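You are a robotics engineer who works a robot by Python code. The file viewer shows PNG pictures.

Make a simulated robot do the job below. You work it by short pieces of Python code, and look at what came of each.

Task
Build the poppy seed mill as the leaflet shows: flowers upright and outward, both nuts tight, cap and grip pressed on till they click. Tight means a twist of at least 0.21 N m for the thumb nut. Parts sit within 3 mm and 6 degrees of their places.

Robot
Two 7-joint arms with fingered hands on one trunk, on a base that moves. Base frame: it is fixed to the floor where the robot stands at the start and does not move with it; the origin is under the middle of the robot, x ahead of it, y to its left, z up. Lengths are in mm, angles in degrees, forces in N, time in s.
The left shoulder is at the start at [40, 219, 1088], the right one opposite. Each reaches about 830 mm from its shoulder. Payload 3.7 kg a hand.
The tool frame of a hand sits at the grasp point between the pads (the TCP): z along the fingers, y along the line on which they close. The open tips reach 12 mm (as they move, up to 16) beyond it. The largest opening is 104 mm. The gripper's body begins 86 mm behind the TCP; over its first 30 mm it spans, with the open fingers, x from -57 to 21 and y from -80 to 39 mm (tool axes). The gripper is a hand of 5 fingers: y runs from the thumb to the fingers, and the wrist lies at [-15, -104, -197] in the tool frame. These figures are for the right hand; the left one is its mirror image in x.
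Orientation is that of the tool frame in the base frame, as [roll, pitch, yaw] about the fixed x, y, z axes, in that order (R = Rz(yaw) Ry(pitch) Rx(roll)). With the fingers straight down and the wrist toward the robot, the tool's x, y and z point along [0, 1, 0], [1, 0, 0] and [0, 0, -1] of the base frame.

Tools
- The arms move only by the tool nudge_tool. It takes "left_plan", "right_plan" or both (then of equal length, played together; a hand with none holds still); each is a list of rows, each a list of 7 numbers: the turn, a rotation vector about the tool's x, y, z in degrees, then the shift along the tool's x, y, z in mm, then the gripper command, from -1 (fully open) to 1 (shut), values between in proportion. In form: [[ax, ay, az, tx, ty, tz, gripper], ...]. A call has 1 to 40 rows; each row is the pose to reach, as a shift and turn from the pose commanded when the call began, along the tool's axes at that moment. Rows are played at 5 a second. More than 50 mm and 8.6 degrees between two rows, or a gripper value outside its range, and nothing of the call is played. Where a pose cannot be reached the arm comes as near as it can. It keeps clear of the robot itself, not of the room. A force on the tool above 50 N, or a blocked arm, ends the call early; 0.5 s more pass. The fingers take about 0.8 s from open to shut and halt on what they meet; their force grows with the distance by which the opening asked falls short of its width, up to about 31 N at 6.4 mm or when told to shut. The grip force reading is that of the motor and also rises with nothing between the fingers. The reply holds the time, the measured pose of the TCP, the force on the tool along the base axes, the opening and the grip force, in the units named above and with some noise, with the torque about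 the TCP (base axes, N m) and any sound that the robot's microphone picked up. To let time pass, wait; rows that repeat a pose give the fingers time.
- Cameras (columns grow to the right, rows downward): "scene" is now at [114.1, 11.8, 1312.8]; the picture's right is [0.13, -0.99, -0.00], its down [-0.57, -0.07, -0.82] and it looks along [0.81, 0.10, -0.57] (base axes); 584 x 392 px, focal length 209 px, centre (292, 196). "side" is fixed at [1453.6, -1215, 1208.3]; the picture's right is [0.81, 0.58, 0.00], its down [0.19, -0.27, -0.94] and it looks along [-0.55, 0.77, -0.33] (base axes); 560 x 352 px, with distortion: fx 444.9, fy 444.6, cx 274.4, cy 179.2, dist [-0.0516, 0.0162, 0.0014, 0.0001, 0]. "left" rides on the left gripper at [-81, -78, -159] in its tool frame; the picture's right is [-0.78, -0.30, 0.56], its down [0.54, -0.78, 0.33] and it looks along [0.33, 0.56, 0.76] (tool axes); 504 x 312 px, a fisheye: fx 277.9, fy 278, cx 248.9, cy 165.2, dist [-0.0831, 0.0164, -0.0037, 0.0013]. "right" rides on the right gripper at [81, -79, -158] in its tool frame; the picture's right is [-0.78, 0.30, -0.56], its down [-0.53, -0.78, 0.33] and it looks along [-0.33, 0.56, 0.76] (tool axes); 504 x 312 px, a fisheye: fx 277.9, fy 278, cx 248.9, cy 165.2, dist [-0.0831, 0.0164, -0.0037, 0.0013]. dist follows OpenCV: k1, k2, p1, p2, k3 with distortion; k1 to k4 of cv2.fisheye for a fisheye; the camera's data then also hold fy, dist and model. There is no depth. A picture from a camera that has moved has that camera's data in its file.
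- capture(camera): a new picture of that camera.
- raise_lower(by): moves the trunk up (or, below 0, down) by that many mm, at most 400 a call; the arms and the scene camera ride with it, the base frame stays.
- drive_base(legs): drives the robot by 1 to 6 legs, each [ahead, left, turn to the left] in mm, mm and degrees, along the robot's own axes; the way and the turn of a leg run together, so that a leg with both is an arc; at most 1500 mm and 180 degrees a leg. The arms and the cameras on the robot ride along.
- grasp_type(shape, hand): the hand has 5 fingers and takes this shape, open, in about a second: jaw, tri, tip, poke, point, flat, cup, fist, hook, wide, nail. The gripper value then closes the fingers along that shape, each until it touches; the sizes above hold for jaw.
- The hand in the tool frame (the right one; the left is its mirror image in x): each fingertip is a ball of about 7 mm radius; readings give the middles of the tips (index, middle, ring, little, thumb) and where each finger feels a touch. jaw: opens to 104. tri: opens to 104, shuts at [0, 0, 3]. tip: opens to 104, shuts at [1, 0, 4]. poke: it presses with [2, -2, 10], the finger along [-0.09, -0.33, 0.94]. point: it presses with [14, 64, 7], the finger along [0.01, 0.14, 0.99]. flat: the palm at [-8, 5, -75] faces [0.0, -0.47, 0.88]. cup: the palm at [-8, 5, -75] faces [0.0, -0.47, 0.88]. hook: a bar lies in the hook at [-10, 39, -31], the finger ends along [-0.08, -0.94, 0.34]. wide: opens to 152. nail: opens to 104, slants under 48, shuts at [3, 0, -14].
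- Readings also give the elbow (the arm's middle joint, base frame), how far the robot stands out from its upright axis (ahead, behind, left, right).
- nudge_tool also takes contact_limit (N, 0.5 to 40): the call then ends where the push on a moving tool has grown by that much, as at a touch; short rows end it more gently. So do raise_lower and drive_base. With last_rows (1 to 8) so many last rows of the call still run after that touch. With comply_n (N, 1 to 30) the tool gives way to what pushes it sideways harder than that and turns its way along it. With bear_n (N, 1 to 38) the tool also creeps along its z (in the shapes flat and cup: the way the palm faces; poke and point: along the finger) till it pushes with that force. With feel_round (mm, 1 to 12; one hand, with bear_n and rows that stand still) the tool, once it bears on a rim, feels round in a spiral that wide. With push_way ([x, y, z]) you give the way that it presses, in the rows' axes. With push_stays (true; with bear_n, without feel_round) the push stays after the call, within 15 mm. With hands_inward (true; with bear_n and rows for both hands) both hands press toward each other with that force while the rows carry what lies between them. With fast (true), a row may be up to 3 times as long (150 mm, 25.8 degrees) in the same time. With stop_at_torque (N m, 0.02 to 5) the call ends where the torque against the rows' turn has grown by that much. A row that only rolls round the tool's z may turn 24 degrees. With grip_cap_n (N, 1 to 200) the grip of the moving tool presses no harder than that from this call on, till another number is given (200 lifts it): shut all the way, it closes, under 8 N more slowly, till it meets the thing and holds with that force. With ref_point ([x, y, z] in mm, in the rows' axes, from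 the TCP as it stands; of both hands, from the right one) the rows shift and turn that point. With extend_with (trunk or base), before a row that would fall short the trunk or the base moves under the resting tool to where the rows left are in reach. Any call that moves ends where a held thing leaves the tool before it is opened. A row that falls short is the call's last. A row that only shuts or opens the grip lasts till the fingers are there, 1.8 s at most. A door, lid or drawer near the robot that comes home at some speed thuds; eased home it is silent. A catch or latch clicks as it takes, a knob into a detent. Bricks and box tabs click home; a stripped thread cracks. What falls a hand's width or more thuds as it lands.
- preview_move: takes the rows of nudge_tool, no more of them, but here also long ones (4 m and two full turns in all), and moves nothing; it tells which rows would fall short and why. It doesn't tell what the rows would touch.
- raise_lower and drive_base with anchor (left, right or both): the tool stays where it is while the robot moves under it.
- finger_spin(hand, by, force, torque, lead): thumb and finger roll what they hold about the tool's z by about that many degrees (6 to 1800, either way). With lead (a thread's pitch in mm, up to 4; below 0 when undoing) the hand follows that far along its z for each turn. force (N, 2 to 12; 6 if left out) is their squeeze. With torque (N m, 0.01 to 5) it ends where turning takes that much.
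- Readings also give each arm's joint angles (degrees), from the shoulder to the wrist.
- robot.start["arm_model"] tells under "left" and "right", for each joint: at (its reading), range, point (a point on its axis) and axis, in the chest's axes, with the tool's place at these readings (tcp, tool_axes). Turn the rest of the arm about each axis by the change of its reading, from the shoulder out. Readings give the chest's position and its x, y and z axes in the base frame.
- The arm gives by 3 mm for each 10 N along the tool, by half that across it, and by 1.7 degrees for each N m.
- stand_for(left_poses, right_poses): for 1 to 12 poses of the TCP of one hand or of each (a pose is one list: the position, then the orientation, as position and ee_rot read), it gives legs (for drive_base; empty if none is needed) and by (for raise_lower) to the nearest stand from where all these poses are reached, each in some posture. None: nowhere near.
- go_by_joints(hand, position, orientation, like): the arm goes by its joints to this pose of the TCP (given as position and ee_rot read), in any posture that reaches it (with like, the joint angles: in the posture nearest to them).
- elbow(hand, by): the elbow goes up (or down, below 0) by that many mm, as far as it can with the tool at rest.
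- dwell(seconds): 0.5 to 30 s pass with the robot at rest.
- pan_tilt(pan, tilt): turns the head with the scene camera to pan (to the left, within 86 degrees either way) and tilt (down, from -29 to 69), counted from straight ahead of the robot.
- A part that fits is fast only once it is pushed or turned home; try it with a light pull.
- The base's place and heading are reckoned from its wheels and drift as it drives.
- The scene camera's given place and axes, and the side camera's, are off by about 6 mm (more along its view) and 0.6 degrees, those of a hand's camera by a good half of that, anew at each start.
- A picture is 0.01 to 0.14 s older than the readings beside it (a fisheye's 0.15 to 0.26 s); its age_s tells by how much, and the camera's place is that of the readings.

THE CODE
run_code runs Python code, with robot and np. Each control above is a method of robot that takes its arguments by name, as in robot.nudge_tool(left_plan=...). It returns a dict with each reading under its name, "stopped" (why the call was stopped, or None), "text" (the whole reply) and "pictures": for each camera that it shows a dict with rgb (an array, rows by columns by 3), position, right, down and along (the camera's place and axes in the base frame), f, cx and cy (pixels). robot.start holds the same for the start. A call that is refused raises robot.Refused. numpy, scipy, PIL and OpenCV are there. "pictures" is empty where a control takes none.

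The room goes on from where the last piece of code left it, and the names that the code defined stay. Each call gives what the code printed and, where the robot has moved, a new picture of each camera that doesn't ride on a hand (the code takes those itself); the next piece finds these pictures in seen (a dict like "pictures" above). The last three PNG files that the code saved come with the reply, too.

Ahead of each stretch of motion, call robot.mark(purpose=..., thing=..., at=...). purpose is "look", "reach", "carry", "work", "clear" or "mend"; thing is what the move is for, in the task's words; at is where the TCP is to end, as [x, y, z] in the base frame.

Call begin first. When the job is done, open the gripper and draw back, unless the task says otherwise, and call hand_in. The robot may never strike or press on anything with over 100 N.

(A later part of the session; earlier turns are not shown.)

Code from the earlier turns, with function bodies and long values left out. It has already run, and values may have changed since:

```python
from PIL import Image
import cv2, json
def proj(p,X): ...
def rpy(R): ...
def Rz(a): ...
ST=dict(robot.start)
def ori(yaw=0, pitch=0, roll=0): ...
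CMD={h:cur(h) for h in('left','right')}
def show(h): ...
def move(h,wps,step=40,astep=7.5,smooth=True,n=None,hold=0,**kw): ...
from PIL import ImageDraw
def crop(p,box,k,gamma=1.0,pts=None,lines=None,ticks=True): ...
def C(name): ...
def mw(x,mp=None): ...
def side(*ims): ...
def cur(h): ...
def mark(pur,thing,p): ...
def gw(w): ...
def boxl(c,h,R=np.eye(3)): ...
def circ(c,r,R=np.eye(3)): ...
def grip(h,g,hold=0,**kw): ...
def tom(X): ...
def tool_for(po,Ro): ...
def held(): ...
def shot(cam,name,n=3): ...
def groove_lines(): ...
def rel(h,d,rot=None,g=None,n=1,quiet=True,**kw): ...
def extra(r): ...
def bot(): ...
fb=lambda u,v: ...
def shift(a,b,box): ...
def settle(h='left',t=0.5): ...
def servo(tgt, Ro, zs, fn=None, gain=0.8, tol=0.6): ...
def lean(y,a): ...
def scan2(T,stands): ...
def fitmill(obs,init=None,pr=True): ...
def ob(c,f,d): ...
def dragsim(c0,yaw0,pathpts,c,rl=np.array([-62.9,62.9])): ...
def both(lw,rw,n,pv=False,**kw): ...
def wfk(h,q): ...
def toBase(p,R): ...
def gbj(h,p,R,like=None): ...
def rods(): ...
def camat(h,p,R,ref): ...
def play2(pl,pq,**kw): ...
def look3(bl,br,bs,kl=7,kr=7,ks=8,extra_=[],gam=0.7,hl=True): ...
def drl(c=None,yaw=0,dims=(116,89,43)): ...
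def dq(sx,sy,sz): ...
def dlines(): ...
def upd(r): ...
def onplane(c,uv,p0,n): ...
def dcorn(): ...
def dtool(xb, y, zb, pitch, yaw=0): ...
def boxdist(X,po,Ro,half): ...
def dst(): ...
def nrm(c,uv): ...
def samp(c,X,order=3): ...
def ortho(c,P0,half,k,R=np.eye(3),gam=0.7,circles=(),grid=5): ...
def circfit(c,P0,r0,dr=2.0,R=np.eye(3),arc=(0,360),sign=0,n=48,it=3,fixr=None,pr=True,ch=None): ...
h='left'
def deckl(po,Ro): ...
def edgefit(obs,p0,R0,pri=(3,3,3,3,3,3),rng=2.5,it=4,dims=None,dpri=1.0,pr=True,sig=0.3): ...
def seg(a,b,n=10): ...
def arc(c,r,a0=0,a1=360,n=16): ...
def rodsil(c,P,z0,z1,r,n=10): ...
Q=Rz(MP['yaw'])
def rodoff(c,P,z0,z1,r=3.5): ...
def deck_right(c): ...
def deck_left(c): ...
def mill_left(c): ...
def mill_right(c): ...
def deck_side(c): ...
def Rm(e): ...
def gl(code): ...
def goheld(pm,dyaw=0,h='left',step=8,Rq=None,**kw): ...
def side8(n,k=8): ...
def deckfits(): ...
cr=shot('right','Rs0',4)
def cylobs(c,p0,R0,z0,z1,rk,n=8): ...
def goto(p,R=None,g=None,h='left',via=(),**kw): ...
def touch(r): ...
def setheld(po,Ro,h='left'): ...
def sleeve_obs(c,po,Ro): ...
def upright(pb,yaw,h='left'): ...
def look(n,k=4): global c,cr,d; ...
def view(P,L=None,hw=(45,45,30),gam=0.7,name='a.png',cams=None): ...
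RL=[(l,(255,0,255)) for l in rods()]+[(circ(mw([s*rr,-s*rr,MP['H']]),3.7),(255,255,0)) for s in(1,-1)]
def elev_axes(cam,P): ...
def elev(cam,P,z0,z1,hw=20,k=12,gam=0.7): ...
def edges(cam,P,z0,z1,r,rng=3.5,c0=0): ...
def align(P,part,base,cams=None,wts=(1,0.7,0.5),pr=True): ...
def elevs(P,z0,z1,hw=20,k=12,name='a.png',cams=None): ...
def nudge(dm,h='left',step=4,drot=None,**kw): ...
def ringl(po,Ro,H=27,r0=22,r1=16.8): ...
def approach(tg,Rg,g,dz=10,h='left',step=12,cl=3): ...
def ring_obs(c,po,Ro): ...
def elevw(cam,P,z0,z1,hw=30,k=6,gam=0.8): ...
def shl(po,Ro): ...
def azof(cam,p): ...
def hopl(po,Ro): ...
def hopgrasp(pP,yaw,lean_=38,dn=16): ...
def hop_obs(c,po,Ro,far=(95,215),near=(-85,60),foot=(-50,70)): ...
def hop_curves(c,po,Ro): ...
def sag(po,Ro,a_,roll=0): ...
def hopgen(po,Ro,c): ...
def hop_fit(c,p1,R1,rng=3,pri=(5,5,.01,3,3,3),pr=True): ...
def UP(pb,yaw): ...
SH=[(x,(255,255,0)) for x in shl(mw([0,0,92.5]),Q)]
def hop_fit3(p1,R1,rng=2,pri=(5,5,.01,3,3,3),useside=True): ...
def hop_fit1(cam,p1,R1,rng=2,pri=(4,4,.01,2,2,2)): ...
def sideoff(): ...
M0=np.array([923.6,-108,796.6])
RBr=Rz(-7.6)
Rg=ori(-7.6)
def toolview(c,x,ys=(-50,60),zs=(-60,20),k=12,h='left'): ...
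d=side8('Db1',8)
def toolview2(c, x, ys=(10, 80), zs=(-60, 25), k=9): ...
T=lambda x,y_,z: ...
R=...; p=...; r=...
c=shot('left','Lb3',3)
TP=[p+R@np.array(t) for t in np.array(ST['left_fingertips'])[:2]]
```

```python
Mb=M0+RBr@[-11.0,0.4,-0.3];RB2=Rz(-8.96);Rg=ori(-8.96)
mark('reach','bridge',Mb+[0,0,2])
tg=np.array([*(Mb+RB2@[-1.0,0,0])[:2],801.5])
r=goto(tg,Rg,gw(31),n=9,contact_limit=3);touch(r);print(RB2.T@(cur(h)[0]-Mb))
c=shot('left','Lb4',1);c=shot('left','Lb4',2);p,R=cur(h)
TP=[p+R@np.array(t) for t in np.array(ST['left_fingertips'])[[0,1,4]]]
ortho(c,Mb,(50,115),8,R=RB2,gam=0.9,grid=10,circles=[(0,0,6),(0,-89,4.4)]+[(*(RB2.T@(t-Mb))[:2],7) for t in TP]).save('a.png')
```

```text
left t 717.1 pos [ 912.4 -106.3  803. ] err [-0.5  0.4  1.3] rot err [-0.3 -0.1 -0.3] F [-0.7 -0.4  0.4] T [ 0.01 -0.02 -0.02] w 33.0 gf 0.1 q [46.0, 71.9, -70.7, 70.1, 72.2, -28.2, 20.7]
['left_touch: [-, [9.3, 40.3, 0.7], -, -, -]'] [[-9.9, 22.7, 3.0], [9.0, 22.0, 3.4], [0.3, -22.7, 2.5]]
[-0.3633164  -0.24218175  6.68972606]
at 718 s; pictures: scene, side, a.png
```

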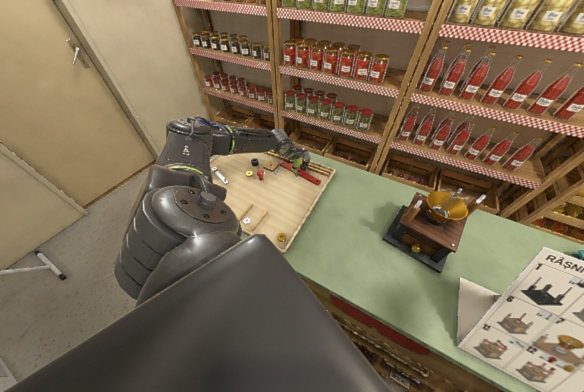

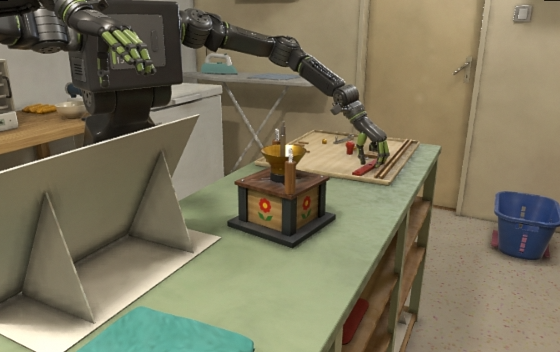

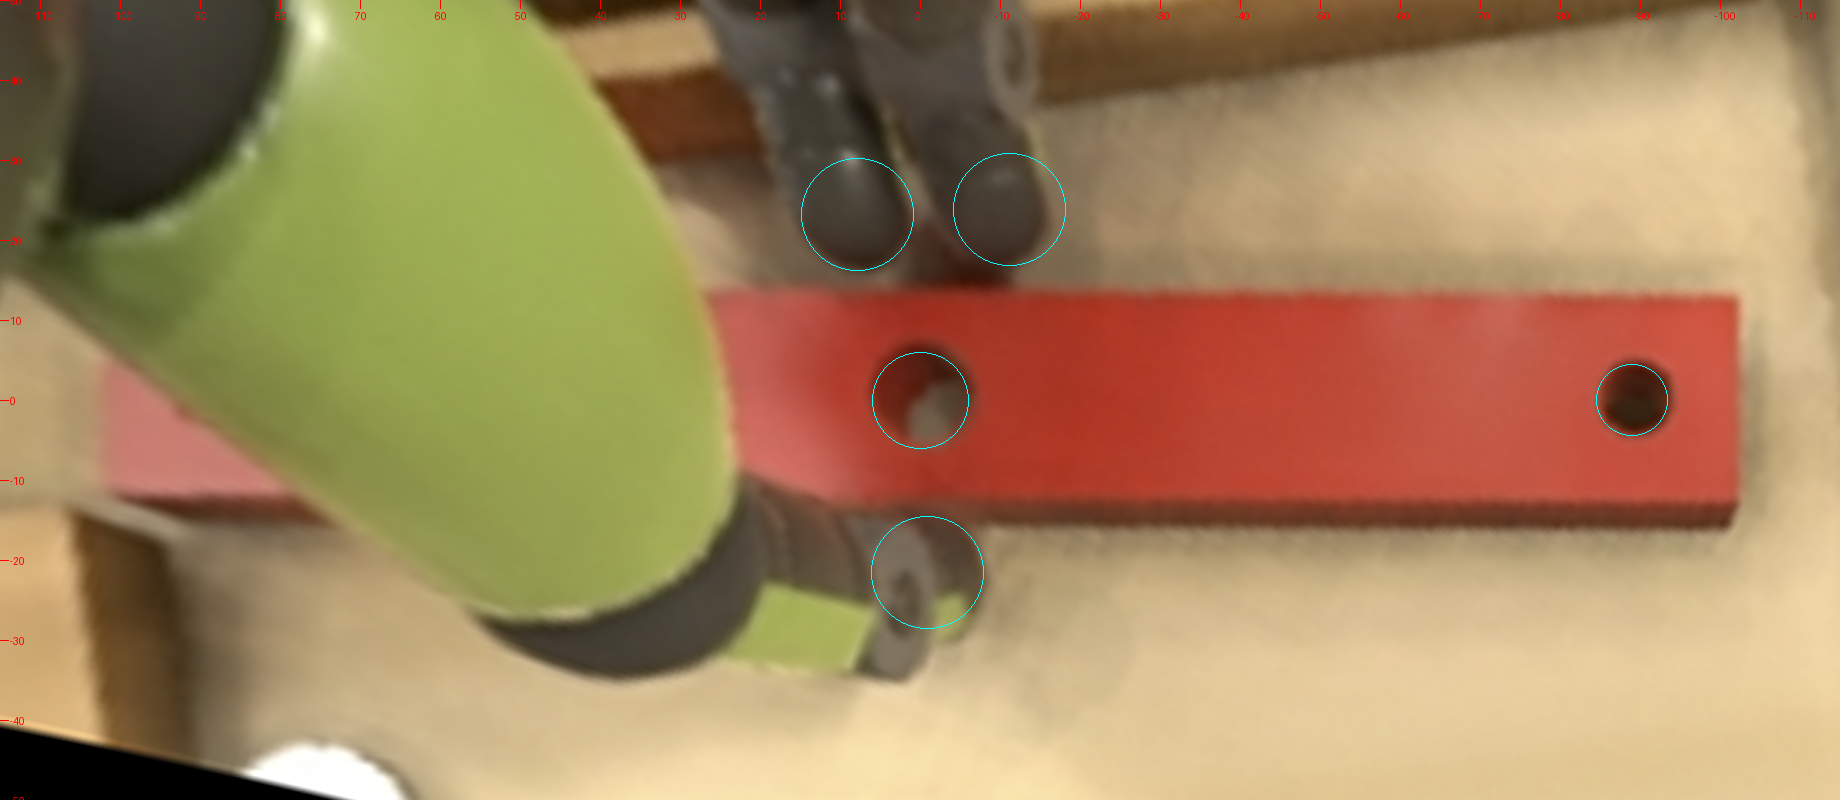

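```python
p,R=CMD[h]
r=move(h,[(p+RB2@[-2,-2,-1],R),(p+RB2@[-2.2,-2.5,-5.5],R)],step=1.5,contact_limit=2.5);touch(r);print(RB2.T@(cur(h)[0]-Mb))
r=grip(h,1,hold=1,grip_cap_n=10);touch(r);print(RB2.T@(cur(h)[0]-Mb))
c=shot('left','Lb5',2);p,R=cur(h)
TP=[p+R@np.array(t) for t in np.array(ST['left_fingertips'])[[0,1,4]]];print([RB2.T@(t-Mb) for t in TP])
ortho(c,Mb,(50,115),8,R=RB2,gam=0.9,grid=10,circles=[(0,0,6),(0,-89,4.4)]+[(*(RB2.T@(t-Mb))[:2],7) for t in TP]).save('a.png')
```

```text
left t 721.3 pos [ 911.6 -109.1  800.8] err [0. 0. 0.] rot err [0. 0. 0.] F [-0.9 -0.   1.4] T [-0.01 -0.03 -0.07] w 29.6 gf 0.1 q [45.6, 72.0, -70.7, 70.7, 70.9, -28.0, 22.2]
  | stopped in row 6 (left hand): the force on the tool changed by as much as was asked; the commanded pose now lies on the row's line, as far along as the tool got
['left_touch: [-, [9.3, 42.4, -1.3], -, -, -]'] [[-8.9, 24.1, 4.6], [9.1, 21.6, 4.2], [0.1, -24.3, 2.5]]
[-0.66673144 -3.08227956  4.50123771]
left t 722.7 pos [ 910.5 -108.1  801.6] err [-1.1  1.   0.8] rot err [0.1 0.1 0.2] F [ 1.4 -0.2  0.5] T [0.01 0.02 0.  ] w 19.1 gf 10.0 q [45.7, 72.1, -70.7, 70.9, 70.8, -28.3, 22.3]
['left_touch: [[-8.5, 12.3, 4.8], [7.7, 13.6, 5.1], -, -, [0.5, -14.6, 5.1]]'] [[-9.6, 16.6, 3.9], [7.7, 17.6, 4.1], [0.8, -18.1, 3.4]]
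[-1.89361596 -2.27204153  5.33685937]
[array([ 14.68143606, -11.99466217,   1.47363288]), array([15.70696307,  5.30227417,  1.16656982]), array([-20.00181484,  -1.53935517,   1.98222174])]
at 723 s; pictures: scene, side, a.png
```

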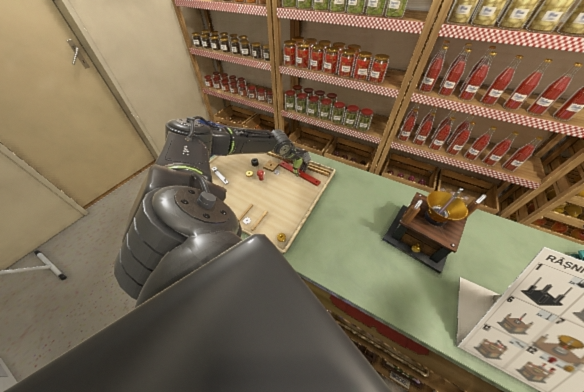

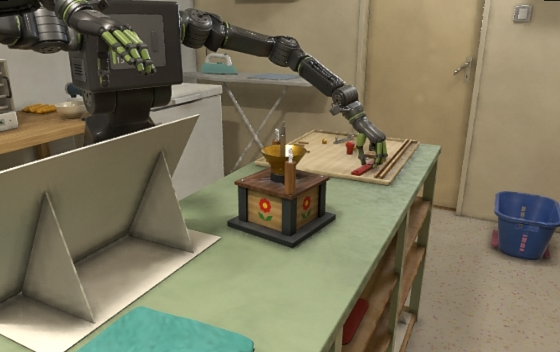

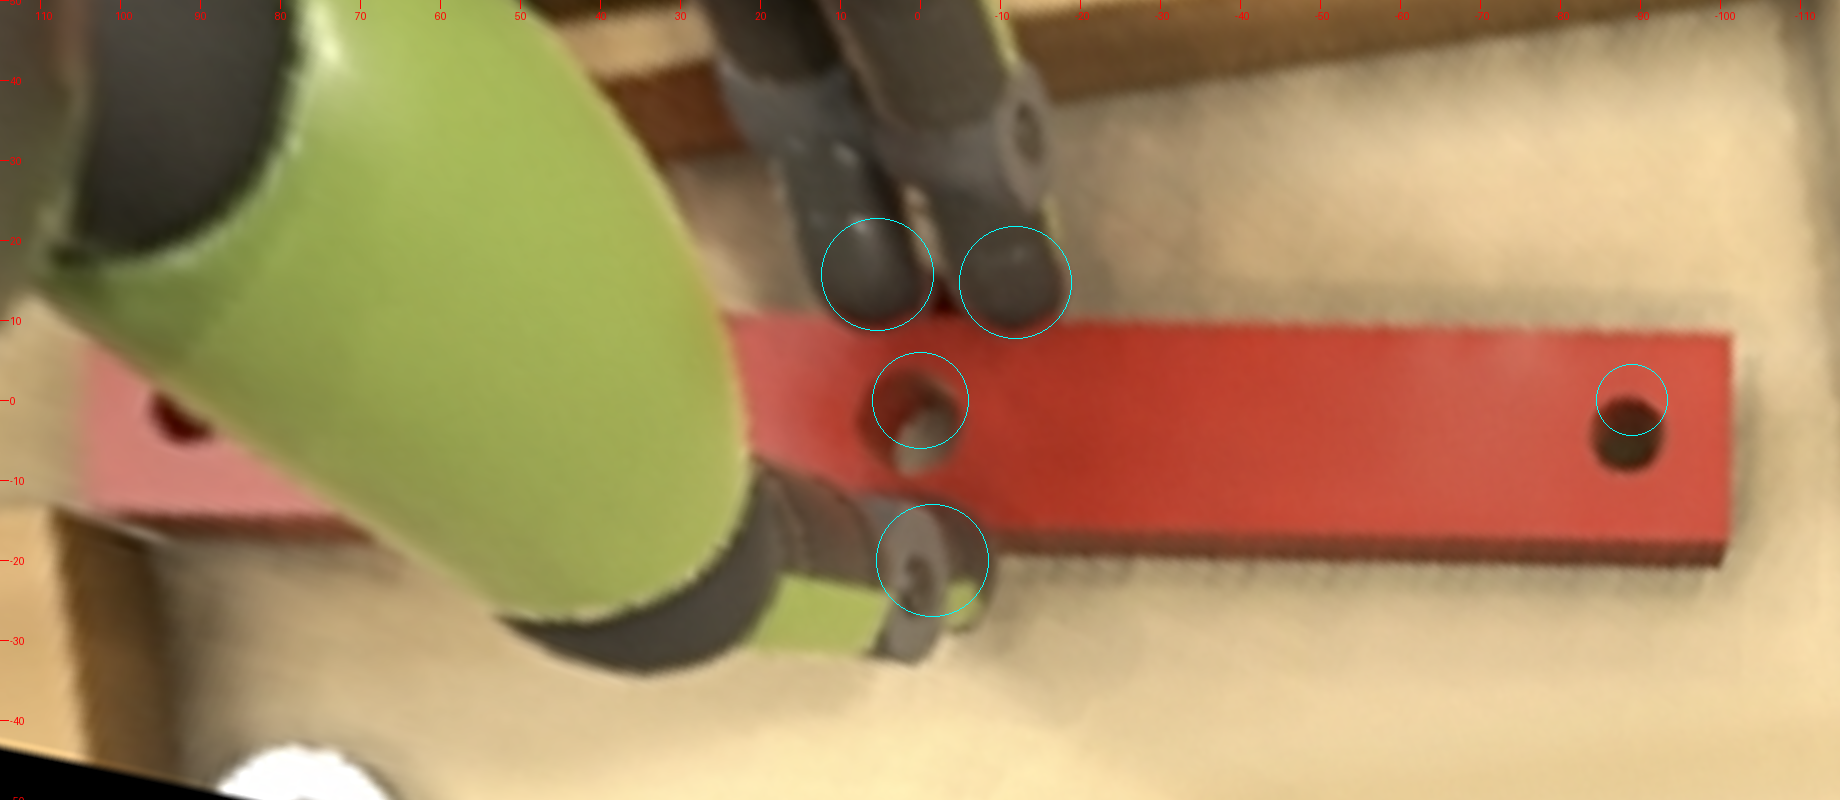

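```python
p,R=CMD[h]
r=move(h,[(p+RB2@[-1.2,0.5,0],R,gw(26.5))],n=2,quiet=True)
p,R=CMD[h]
r=move(h,[(p+[0,0,-5],R)],step=1.2,contact_limit=3.5);touch(r);print(RB2.T@(cur(h)[0]-Mb))
r=grip(h,1,hold=1,grip_cap_n=10,bear_n=2.5);touch(r);print(RB2.T@(cur(h)[0]-Mb))
c=shot('left','Lb5',2);p,R=cur(h)
TP=[p+R@np.array(t) for t in np.array(ST['left_fingertips'])[[0,1,4]]];print([RB2.T@(t-Mb) for t in TP])
ortho(c,Mb,(50,115),8,R=RB2,gam=0.9,grid=10,circles=[(0,0,6),(0,-89,4.4)]+[(*(RB2.T@(t-Mb))[:2],7) for t in TP]).save('a.png')
```

```text
left t 728.3 pos [ 910.  -108.7  797.3] err [0. 0. 0.] rot err [0. 0. 0.] F [-0.7  0.5  1.5] T [-0.01  0.05 -0.03] w 26.9 gf 0.0 q [45.3, 71.8, -70.7, 70.4, 71.1, -27.9, 21.9]
  | stopped in row 5 (left hand): the force on the tool changed by as much as was asked; the commanded pose now lies on the row's line, as far along as the tool got
['left_touch: [-, -, -, -, [-2.7, -23.0, 11.1]]'] [[-8.5, 19.9, 3.5], [9.1, 20.6, 3.9], [0.1, -20.9, 2.9]]
[-2.34069582 -2.98735807  0.96152186]
left t 730.4 pos [ 909.9 -108.4  797. ] err [0. 0. 0.] rot err [0. 0. 0.] F [-0.6 -0.2  1.4] T [0.   0.02 0.01] w 21.8 gf 10.3 q [45.2, 71.8, -70.6, 70.5, 70.9, -27.8, 22.0]
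['left_touch: [[-9.1, 13.5, 4.2], [9.2, 13.0, 4.1], -, -, [0.1, -14.5, 3.6]]'] [[-8.9, 16.7, 3.8], [8.9, 17.7, 4.0], [0.2, -18.8, 3.6]]
[-2.42336259 -2.69971642  0.70730576]
[array([ 14.24392772, -11.64672413,  -3.07707909]), array([15.28121627,  6.14955113, -3.38791565]), array([-21.2360372,  -2.4697481,  -2.8421317])]
at 731 s; pictures: scene, side, a.png
```

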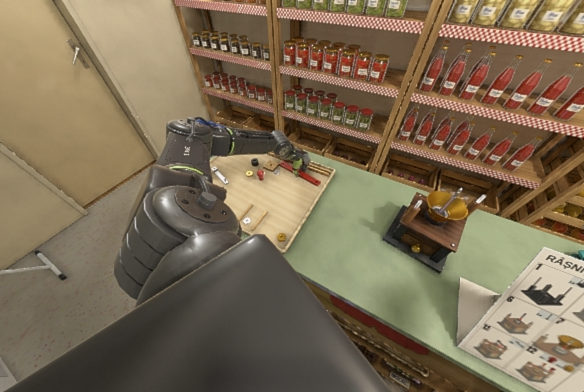

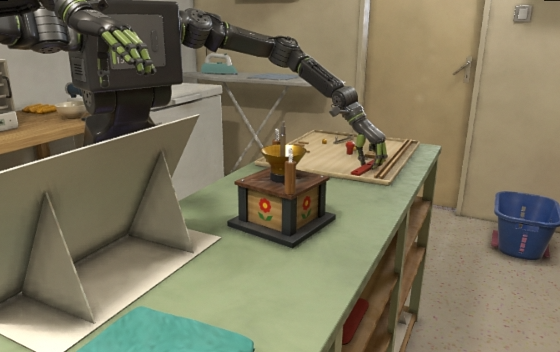

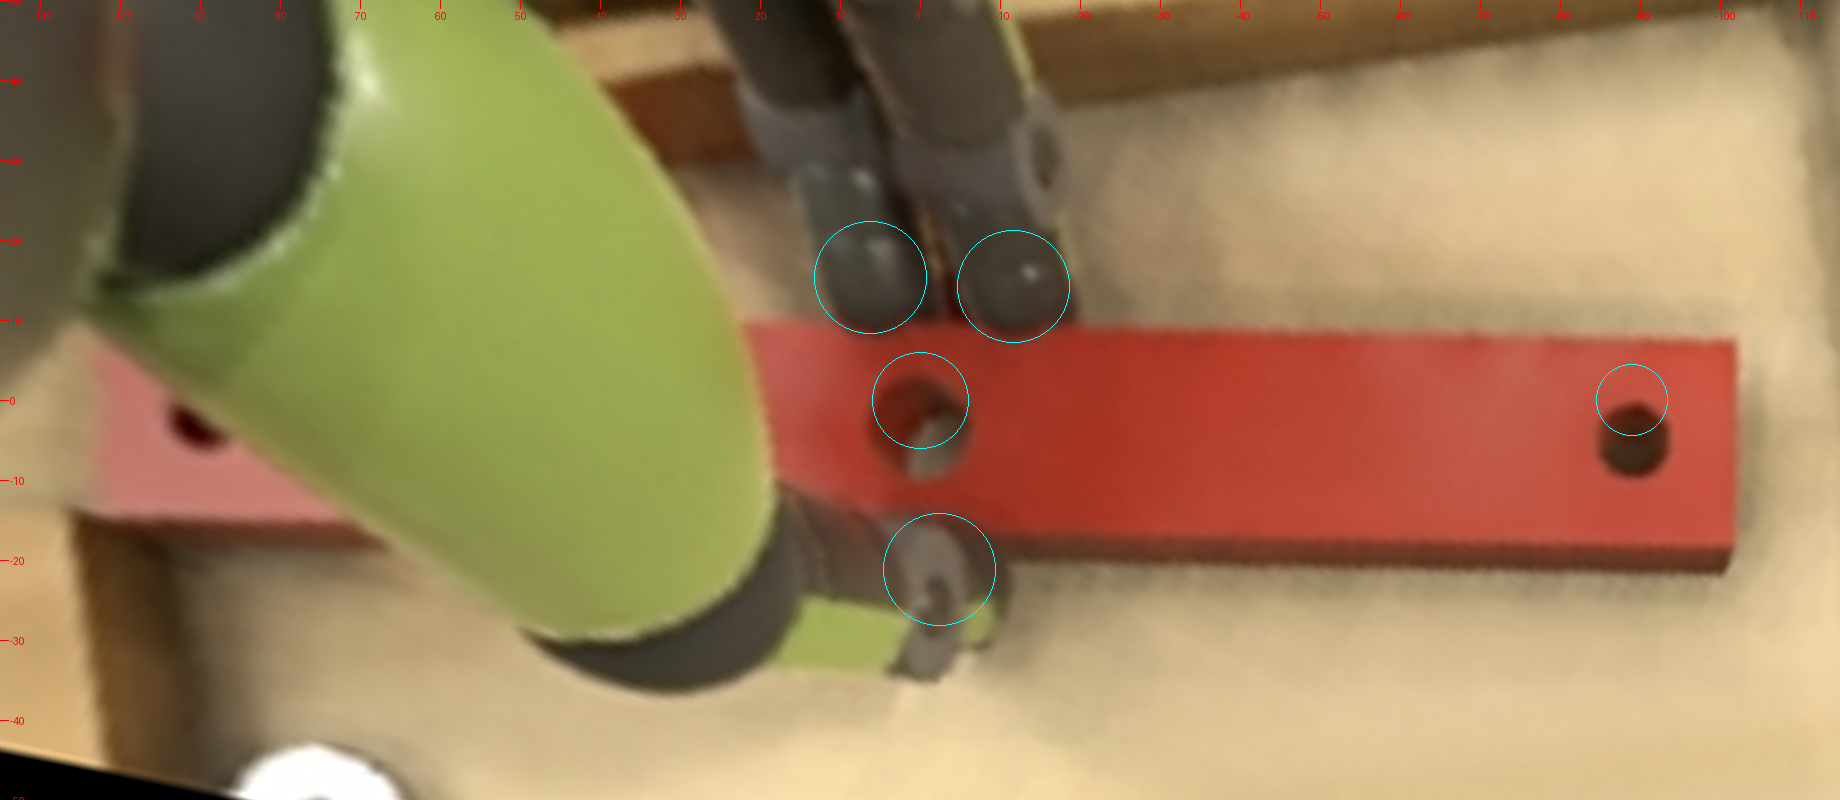

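```python
pB=Mb+RB2@[-3.4,0.1,0];RB3=Rz(-8.96-1.05);setheld(pB,RB3)
mark('carry','bridge',mw([0,0,167]))
p,R=CMD[h]
r=move(h,[(p+RB2@[0.5,-1,8],R),(p+RB2@[0.5,-2,70],R)],step=10,contact_limit=6)
r=settle(h,0.5);touch(r);show(h)
look('b6',3)
def brl(po,Ro): return boxl(po+Ro@[0,0,-4],[13,102,4],Ro)+[circ(po,6.2,Ro),circ(po+Ro@[0,89,0],4.5,Ro),circ(po+Ro@[0,-89,0],4.5,Ro)]
def br_obs(c): return [(c,seg([13,-25,0],[13,-98,0],12)),(c,seg([-13,-25,-8],[-13,-98,-8],12)),(c,seg([-13,-25,0],[-13,-98,0],10)),(c,seg([-10,-102,0],[10,-102,0],6)),(c,arc([0,-89,0],4.5,n=14)),(c,arc([0,0,0],6.3,-60,120,n=8)),(c,seg([-13,96,-8],[-13,80,-8],5)),(c,seg([-11,102,0],[3,102,0],4))]
po,Ro=held();p1,R1,_=edgefit(br_obs(c),po,Ro,pri=(4,4,3,2,2,2),rng=2.5);print(rpy(R1))
crop(c,(170,110,450,312),6.5,0.9,lines=brl(p1,R1)).save('a.png')
u,v=proj(d,p1);crop(d,(u-35,v-25,u+35,v+25),16,0.8,lines=brl(p1,R1)).save('b.png')
```

```text
held [ 2.79 -0.98  0.7 ] axis in tool [-0.006 -0.003 -1.   ]
left t 734.0 pos [ 909.  -109.8  866.8] err [-1.2  0.7 -0.2] rot err [-0.1 -0.1 -0. ] F [ 0.1  0.5 -0.1] T [-0.03 -0.    0.03] w 21.7 gf 9.8 q [49.5, 78.0, -67.0, 79.1, 71.4, -36.7, 22.8]
['left_touch: [[-8.9, 13.3, 4.5], [8.6, 13.3, 4.4], -, -, [0.0, -13.4, 3.6]]'] [[-8.9, 16.7, 3.8], [8.9, 17.7, 4.0], [0.2, -18.8, 3.6]]
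left t 734.6 pos [ 908.9 -109.5  866.6] err [-1.2  0.9 -0.4] rot err [-0.1 -0.1 -0. ] F [ 0.5 -0.6 -1.2] T [-0.   -0.01  0.  ] w 21.7 gf 10.2 q [49.5, 78.0, -67.0, 79.1, 71.5, -36.7, 22.8]
edgefit [-1.5   2.38  0.09 -0.68 -0.18  0.93] dims [] sd [0.22 0.61 0.12 0.14 0.08 0.28] mean res [-0.18, 0.43, -0.22, -0.3, 0.08, -0.08, 0.12, -0.08]
[-1.55845674  2.31602924 -9.96853386]
at 736 s; pictures: scene, side, a.png, b.png
```

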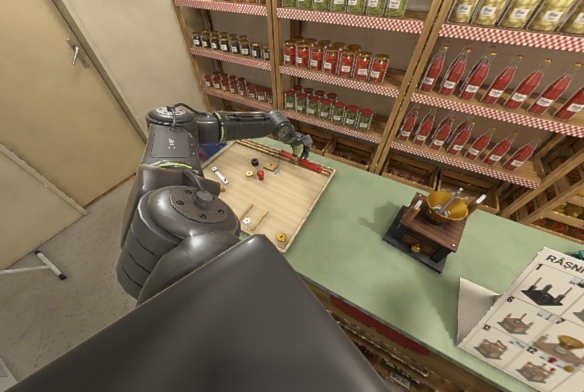

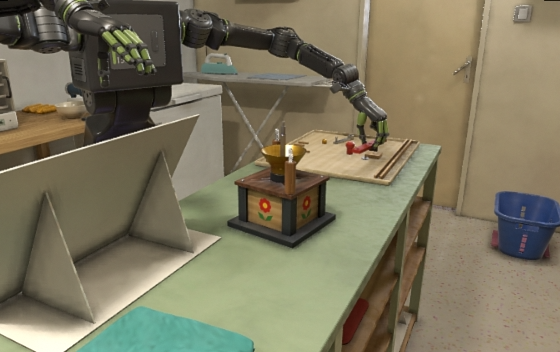

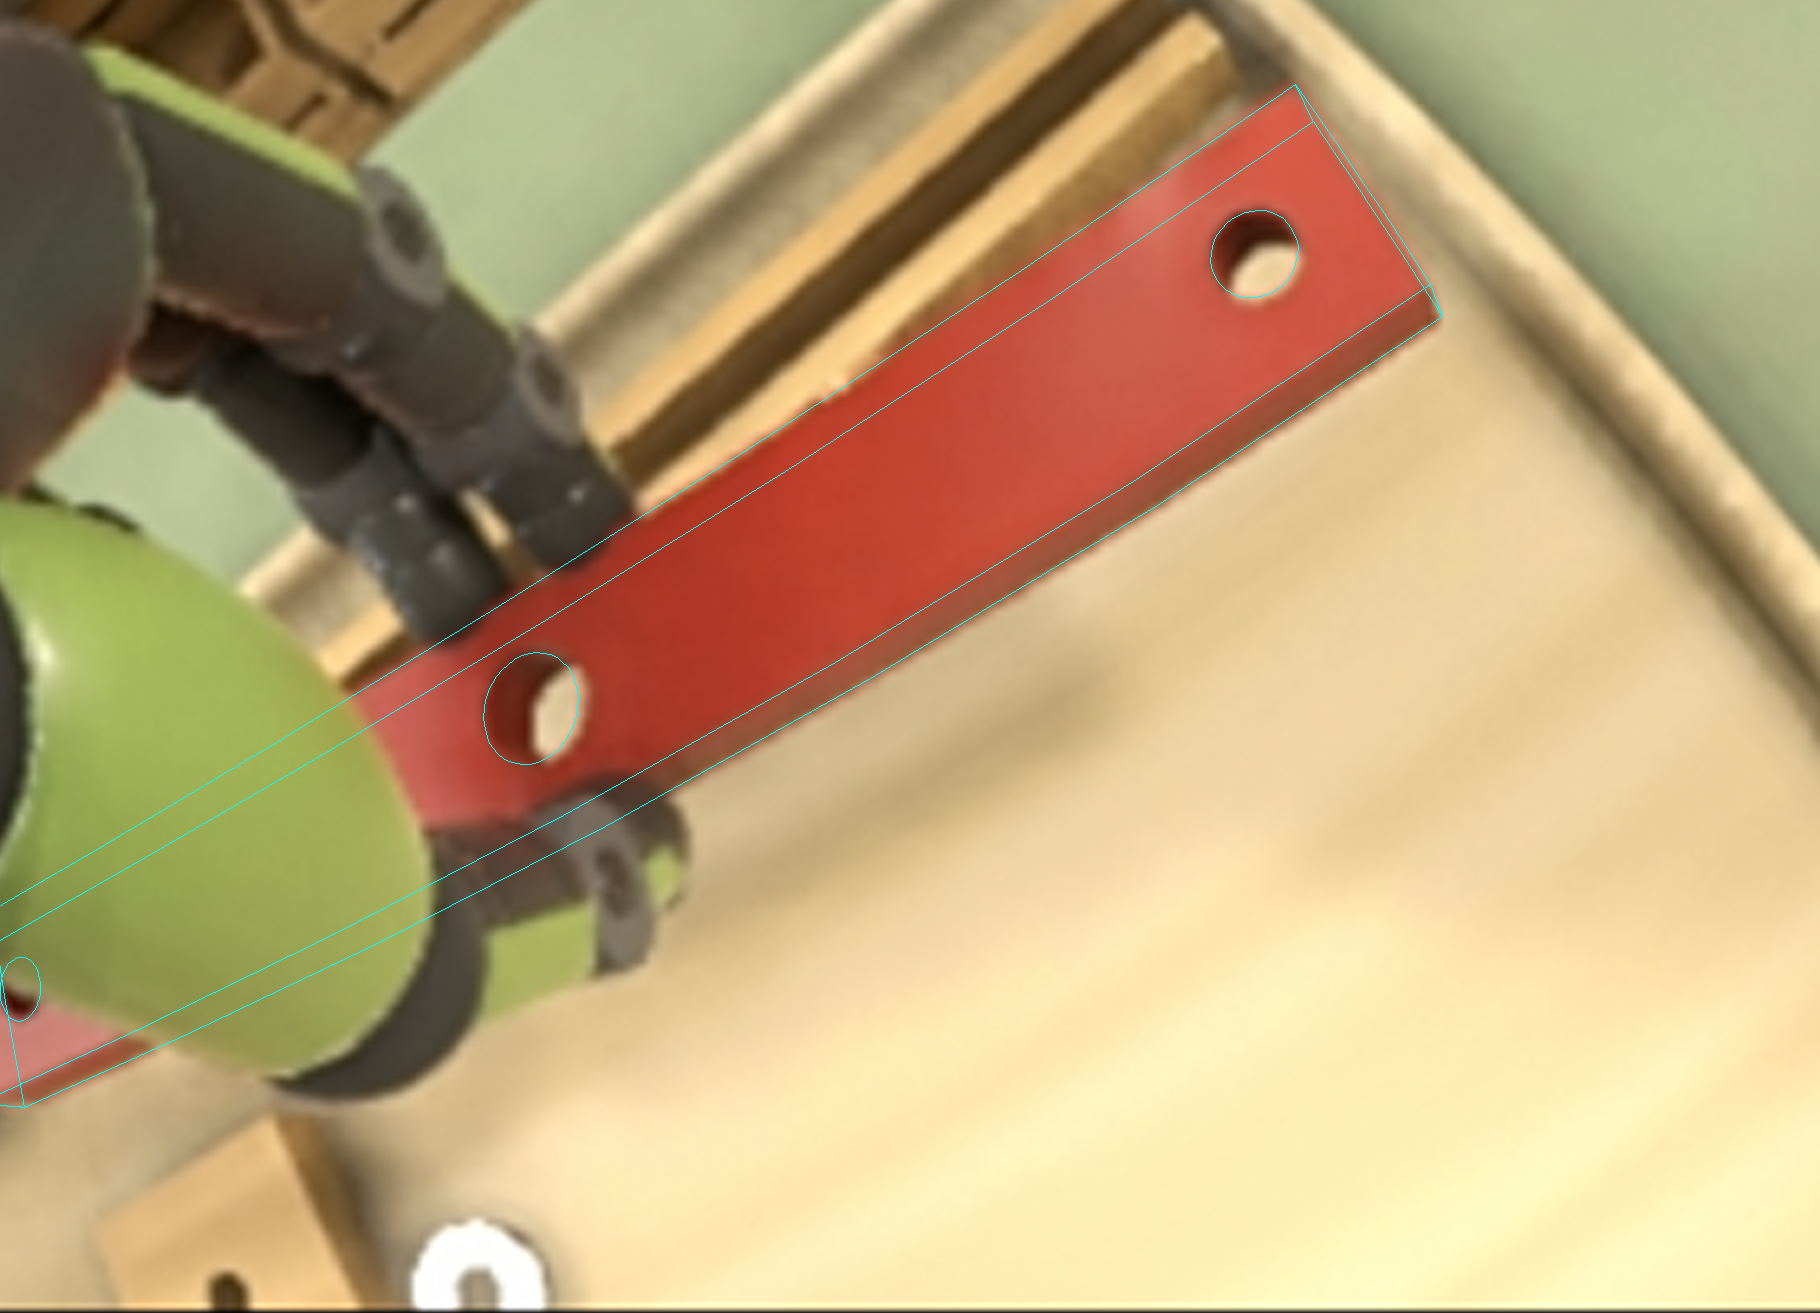

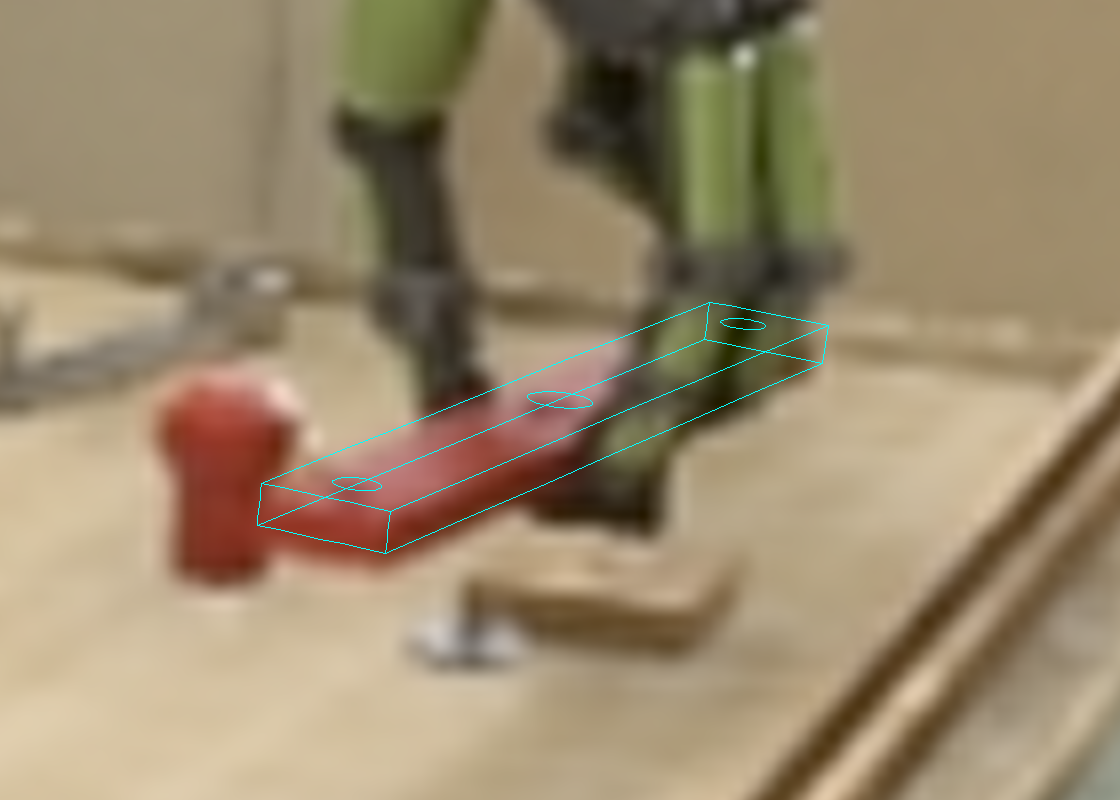

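```python
po,Ro=held();p1,R1,_=edgefit(br_obs(c),po,Ro,pri=(0.5,0.5,3,2,2,1),rng=2.0);print(rpy(R1));setheld(p1,R1)
QB=Q@Rz(45)
pt,Rt=tool_for(mw([0.4,0.3,237]),QB);print(pt,rpy(Rt))
r=move(h,[([900,-160,960],ori(-3)),([870,-350,1040],ori(18)),(pt+[4,50,12],Rt),(pt+[0,4,8],Rt),(pt,Rt)],step=30,astep=5)
r=settle(h,0.6);touch(r)
look('b7',4)
po,Ro=held();p1,R1,_=edgefit(br_obs(c),po,Ro,pri=(2,2,3,2,2,1),rng=2.5);print(tom(p1),rpy(QB.T@R1))
L=brl(p1,R1)+RL+SH
crop(c,(150,100,450,312),6.3,0.8,lines=L).save('a.png')
u,v=proj(d,p1);u2,v2=proj(cr,p1);side(crop(cr,(u2-90,max(v2-50,0),u2+70,v2+110),6,0.7,lines=L),crop(d,(u-30,v-20,u+30,v+50),14,0.7,lines=L)).save('b.png')
```

```text
edgefit [-1.27  1.44  0.22 -0.59 -0.21  0.67] dims [] sd [0.2  0.6  0.11 0.13 0.08 0.26] mean res [-0.12, 0.52, -0.29, -0.24, 0.08, -0.03, 0.12, -0.03]
[-1.32096014  1.37199633 -9.82629596]
held [ 2.58 -1.57  0.03] axis in tool [ 0.016  0.023 -1.   ]
[ 838.01171034 -596.03041662 1032.79806151] [178.68846176  -0.89930544 125.11909672]
left t 742.6 pos [ 838.9 -595.7 1031.4] err [ 0.9  0.3 -1.4] rot err [ 0.4 -0.2  0.1] F [-0.1  0.1 -0.8] T [-0.   -0.01  0.02] w 21.8 gf 9.8 q [91.8, 2.9, -89.2, 55.9, 54.2, -105.3, 105.4]
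['left_touch: [[-8.6, 12.5, 3.1], [9.1, 12.8, 4.2], -, -, [-0.2, -12.5, 2.7]]'] [[-8.9, 16.7, 3.8], [8.9, 17.7, 4.0], [0.2, -18.8, 3.6]]
edgefit [-0.16  0.77 -0.02 -0.02 -0.02 -0.41] dims [] sd [0.23 0.63 0.13 0.16 0.08 0.31] mean res [-0.22, 0.6, -0.24, -0.23, 0.24, 0.08, 0.17, -0.05]
[  1.12145858   0.46523255 235.22645845] [0.0955691  0.38924158 0.07700509]
at 745 s; pictures: scene, side, a.png, b.png
```

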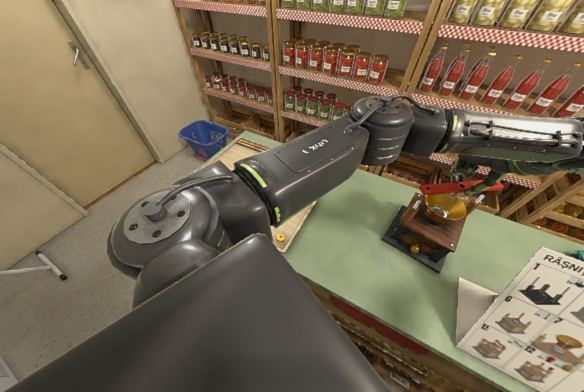

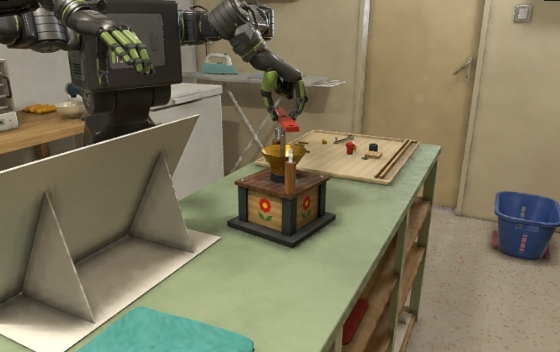

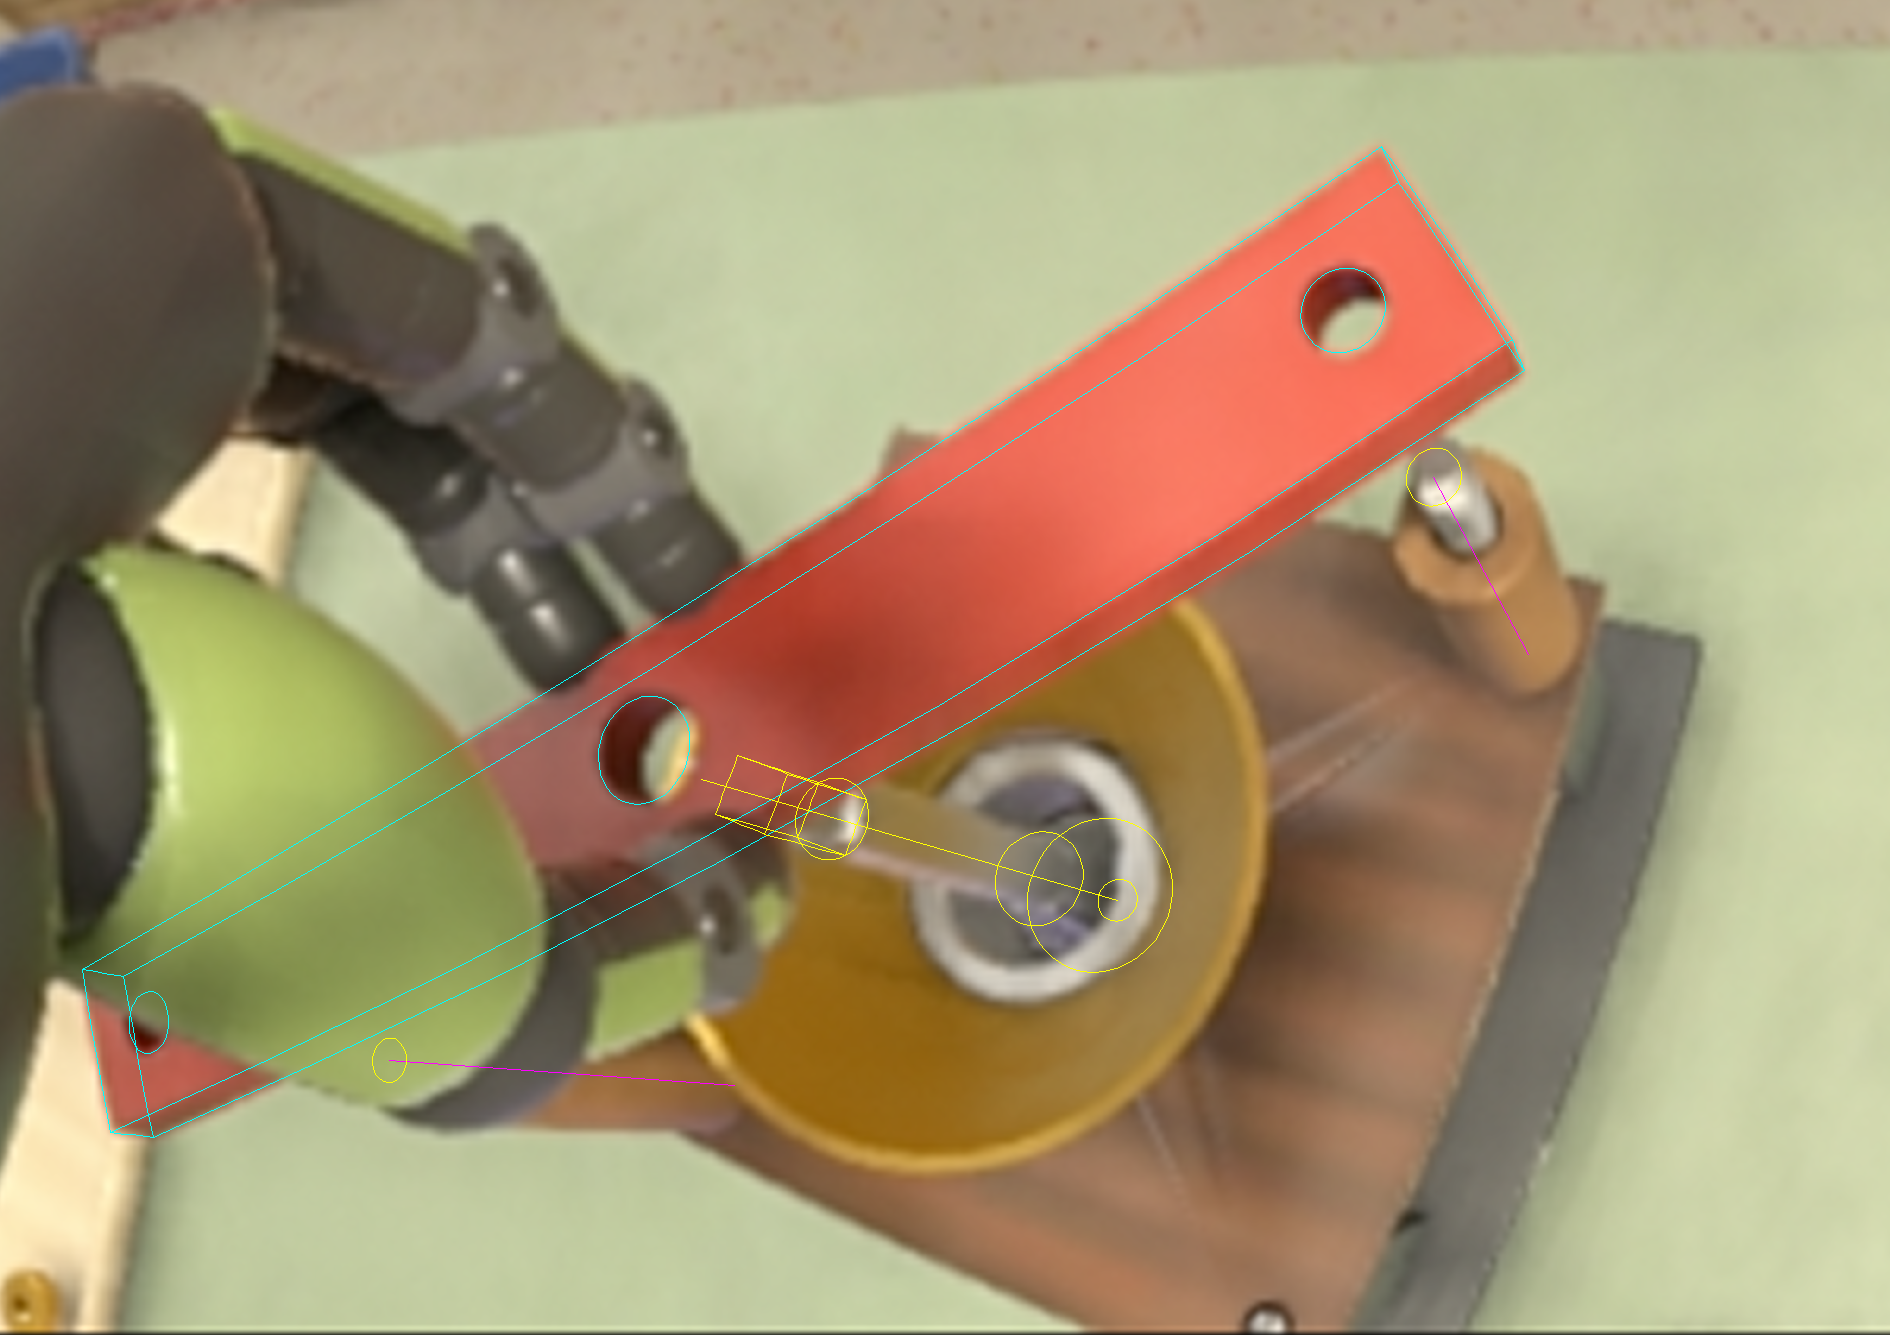

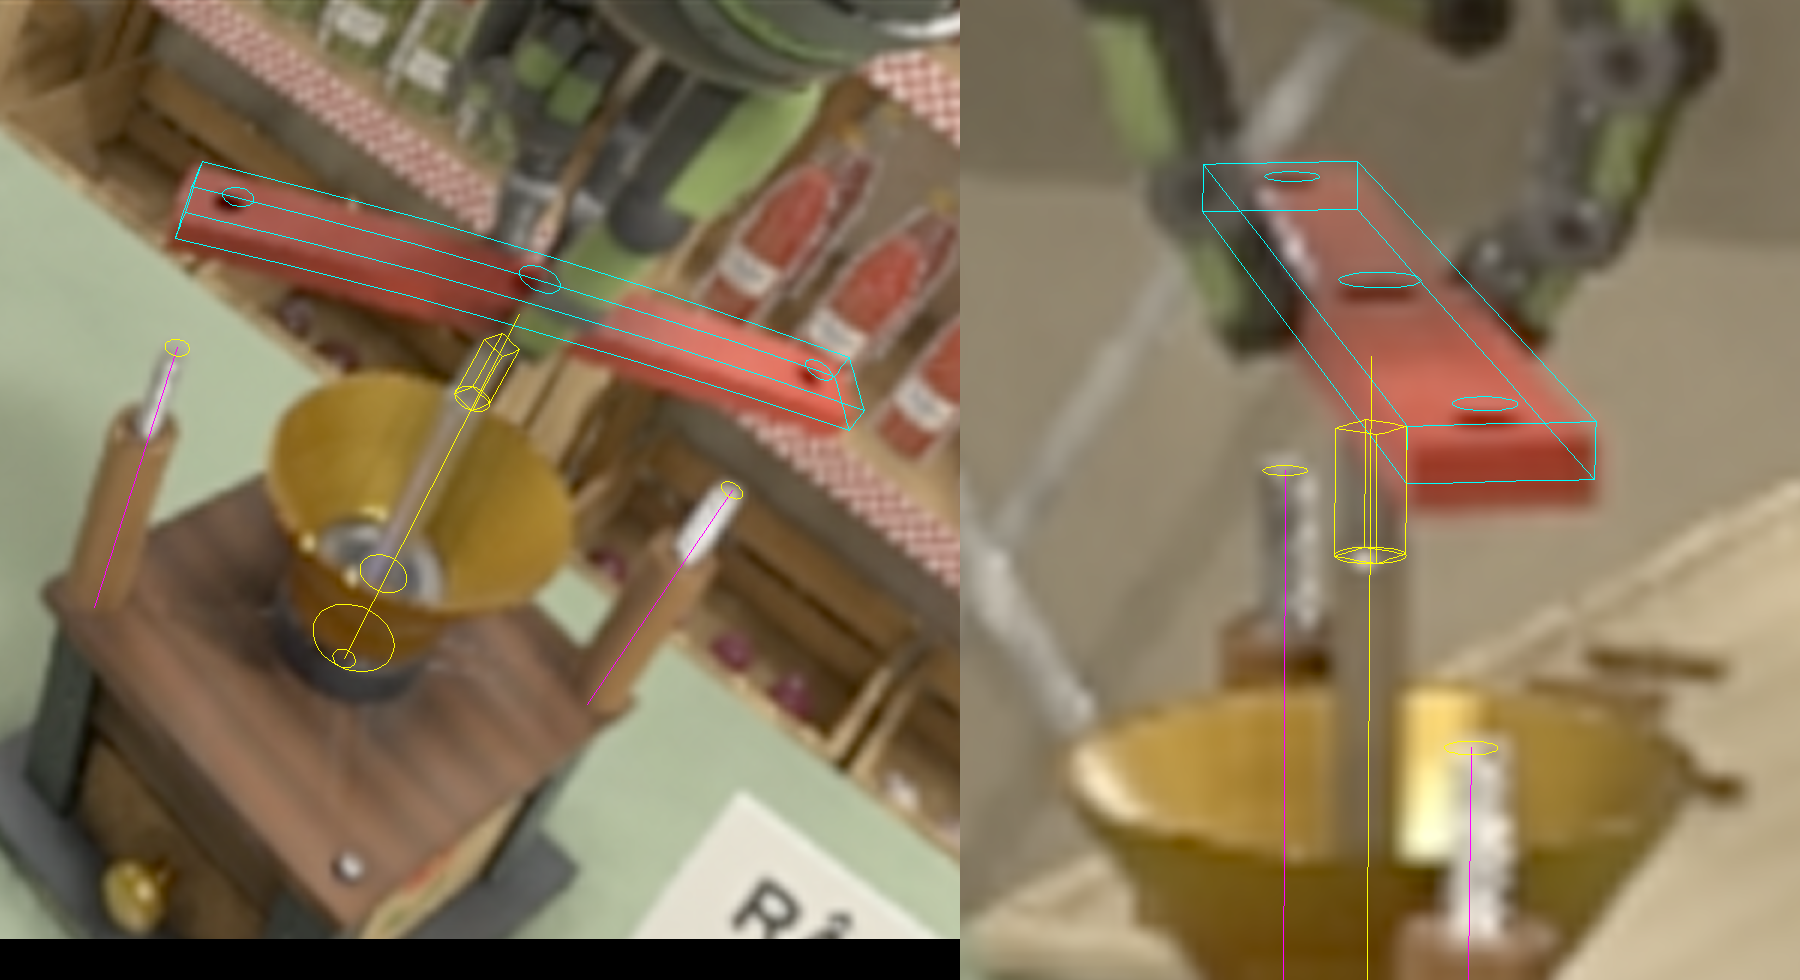

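```python
setheld(mw([0.6,0.6,232.8]),QB)
r=nudge([-0.3,-0.2,-31],step=3,contact_limit=2);print(tom(held()[0]))
look('b8',3)
po,Ro=held();p1,R1,_=edgefit(br_obs(c),po,Ro,pri=(2,2,3,2,2,1),rng=2.5);print(tom(p1),rpy(QB.T@R1))
L=brl(po,Ro)+RL
crop(c,(150,100,450,312),6.3,0.8).save('a.png')
u,v=proj(d,p1);u2,v2=proj(cr,p1);side(crop(cr,(u2-90,max(v2-50,0),u2+70,v2+110),6,0.7,lines=L),crop(d,(u-30,v-25,u+30,v+45),14,0.7,lines=L)).save('b.png')
```

```text
held [ 2.98 -1.94  2.86] axis in tool [ 0.02   0.03  -0.999]
left t 749.5 pos [ 835.6 -596.1 1001. ] err [0. 0. 0.] rot err [0. 0. 0.] F [ 0.3  0.  -2.1] T [-0.01  0.02  0.  ] w 21.2 gf 10.4 q [88.7, 3.2, -89.7, 56.8, 52.6, -103.8, 107.3]
  | stopped in row 11 (left hand): the force on the tool changed by as much as was asked; the commanded pose now lies on the row's line, as far along as the tool got
[-2.43951015e+00 -1.01845022e-01  2.02366567e+02]
edgefit [ 0.65 -0.15 -0.96 -0.04 -0.36  2.21] dims [] sd [0.22 0.6  0.12 0.15 0.07 0.31] mean res [-0.26, 0.58, -0.11, -0.15, 0.06, -0.24, 0.01, -0.19]
[ -2.12661039  -0.38716958 204.5698215 ] [ 0.5572118  -0.14532269 -0.93962973]
at 751 s; pictures: scene, side, a.png, b.png
```

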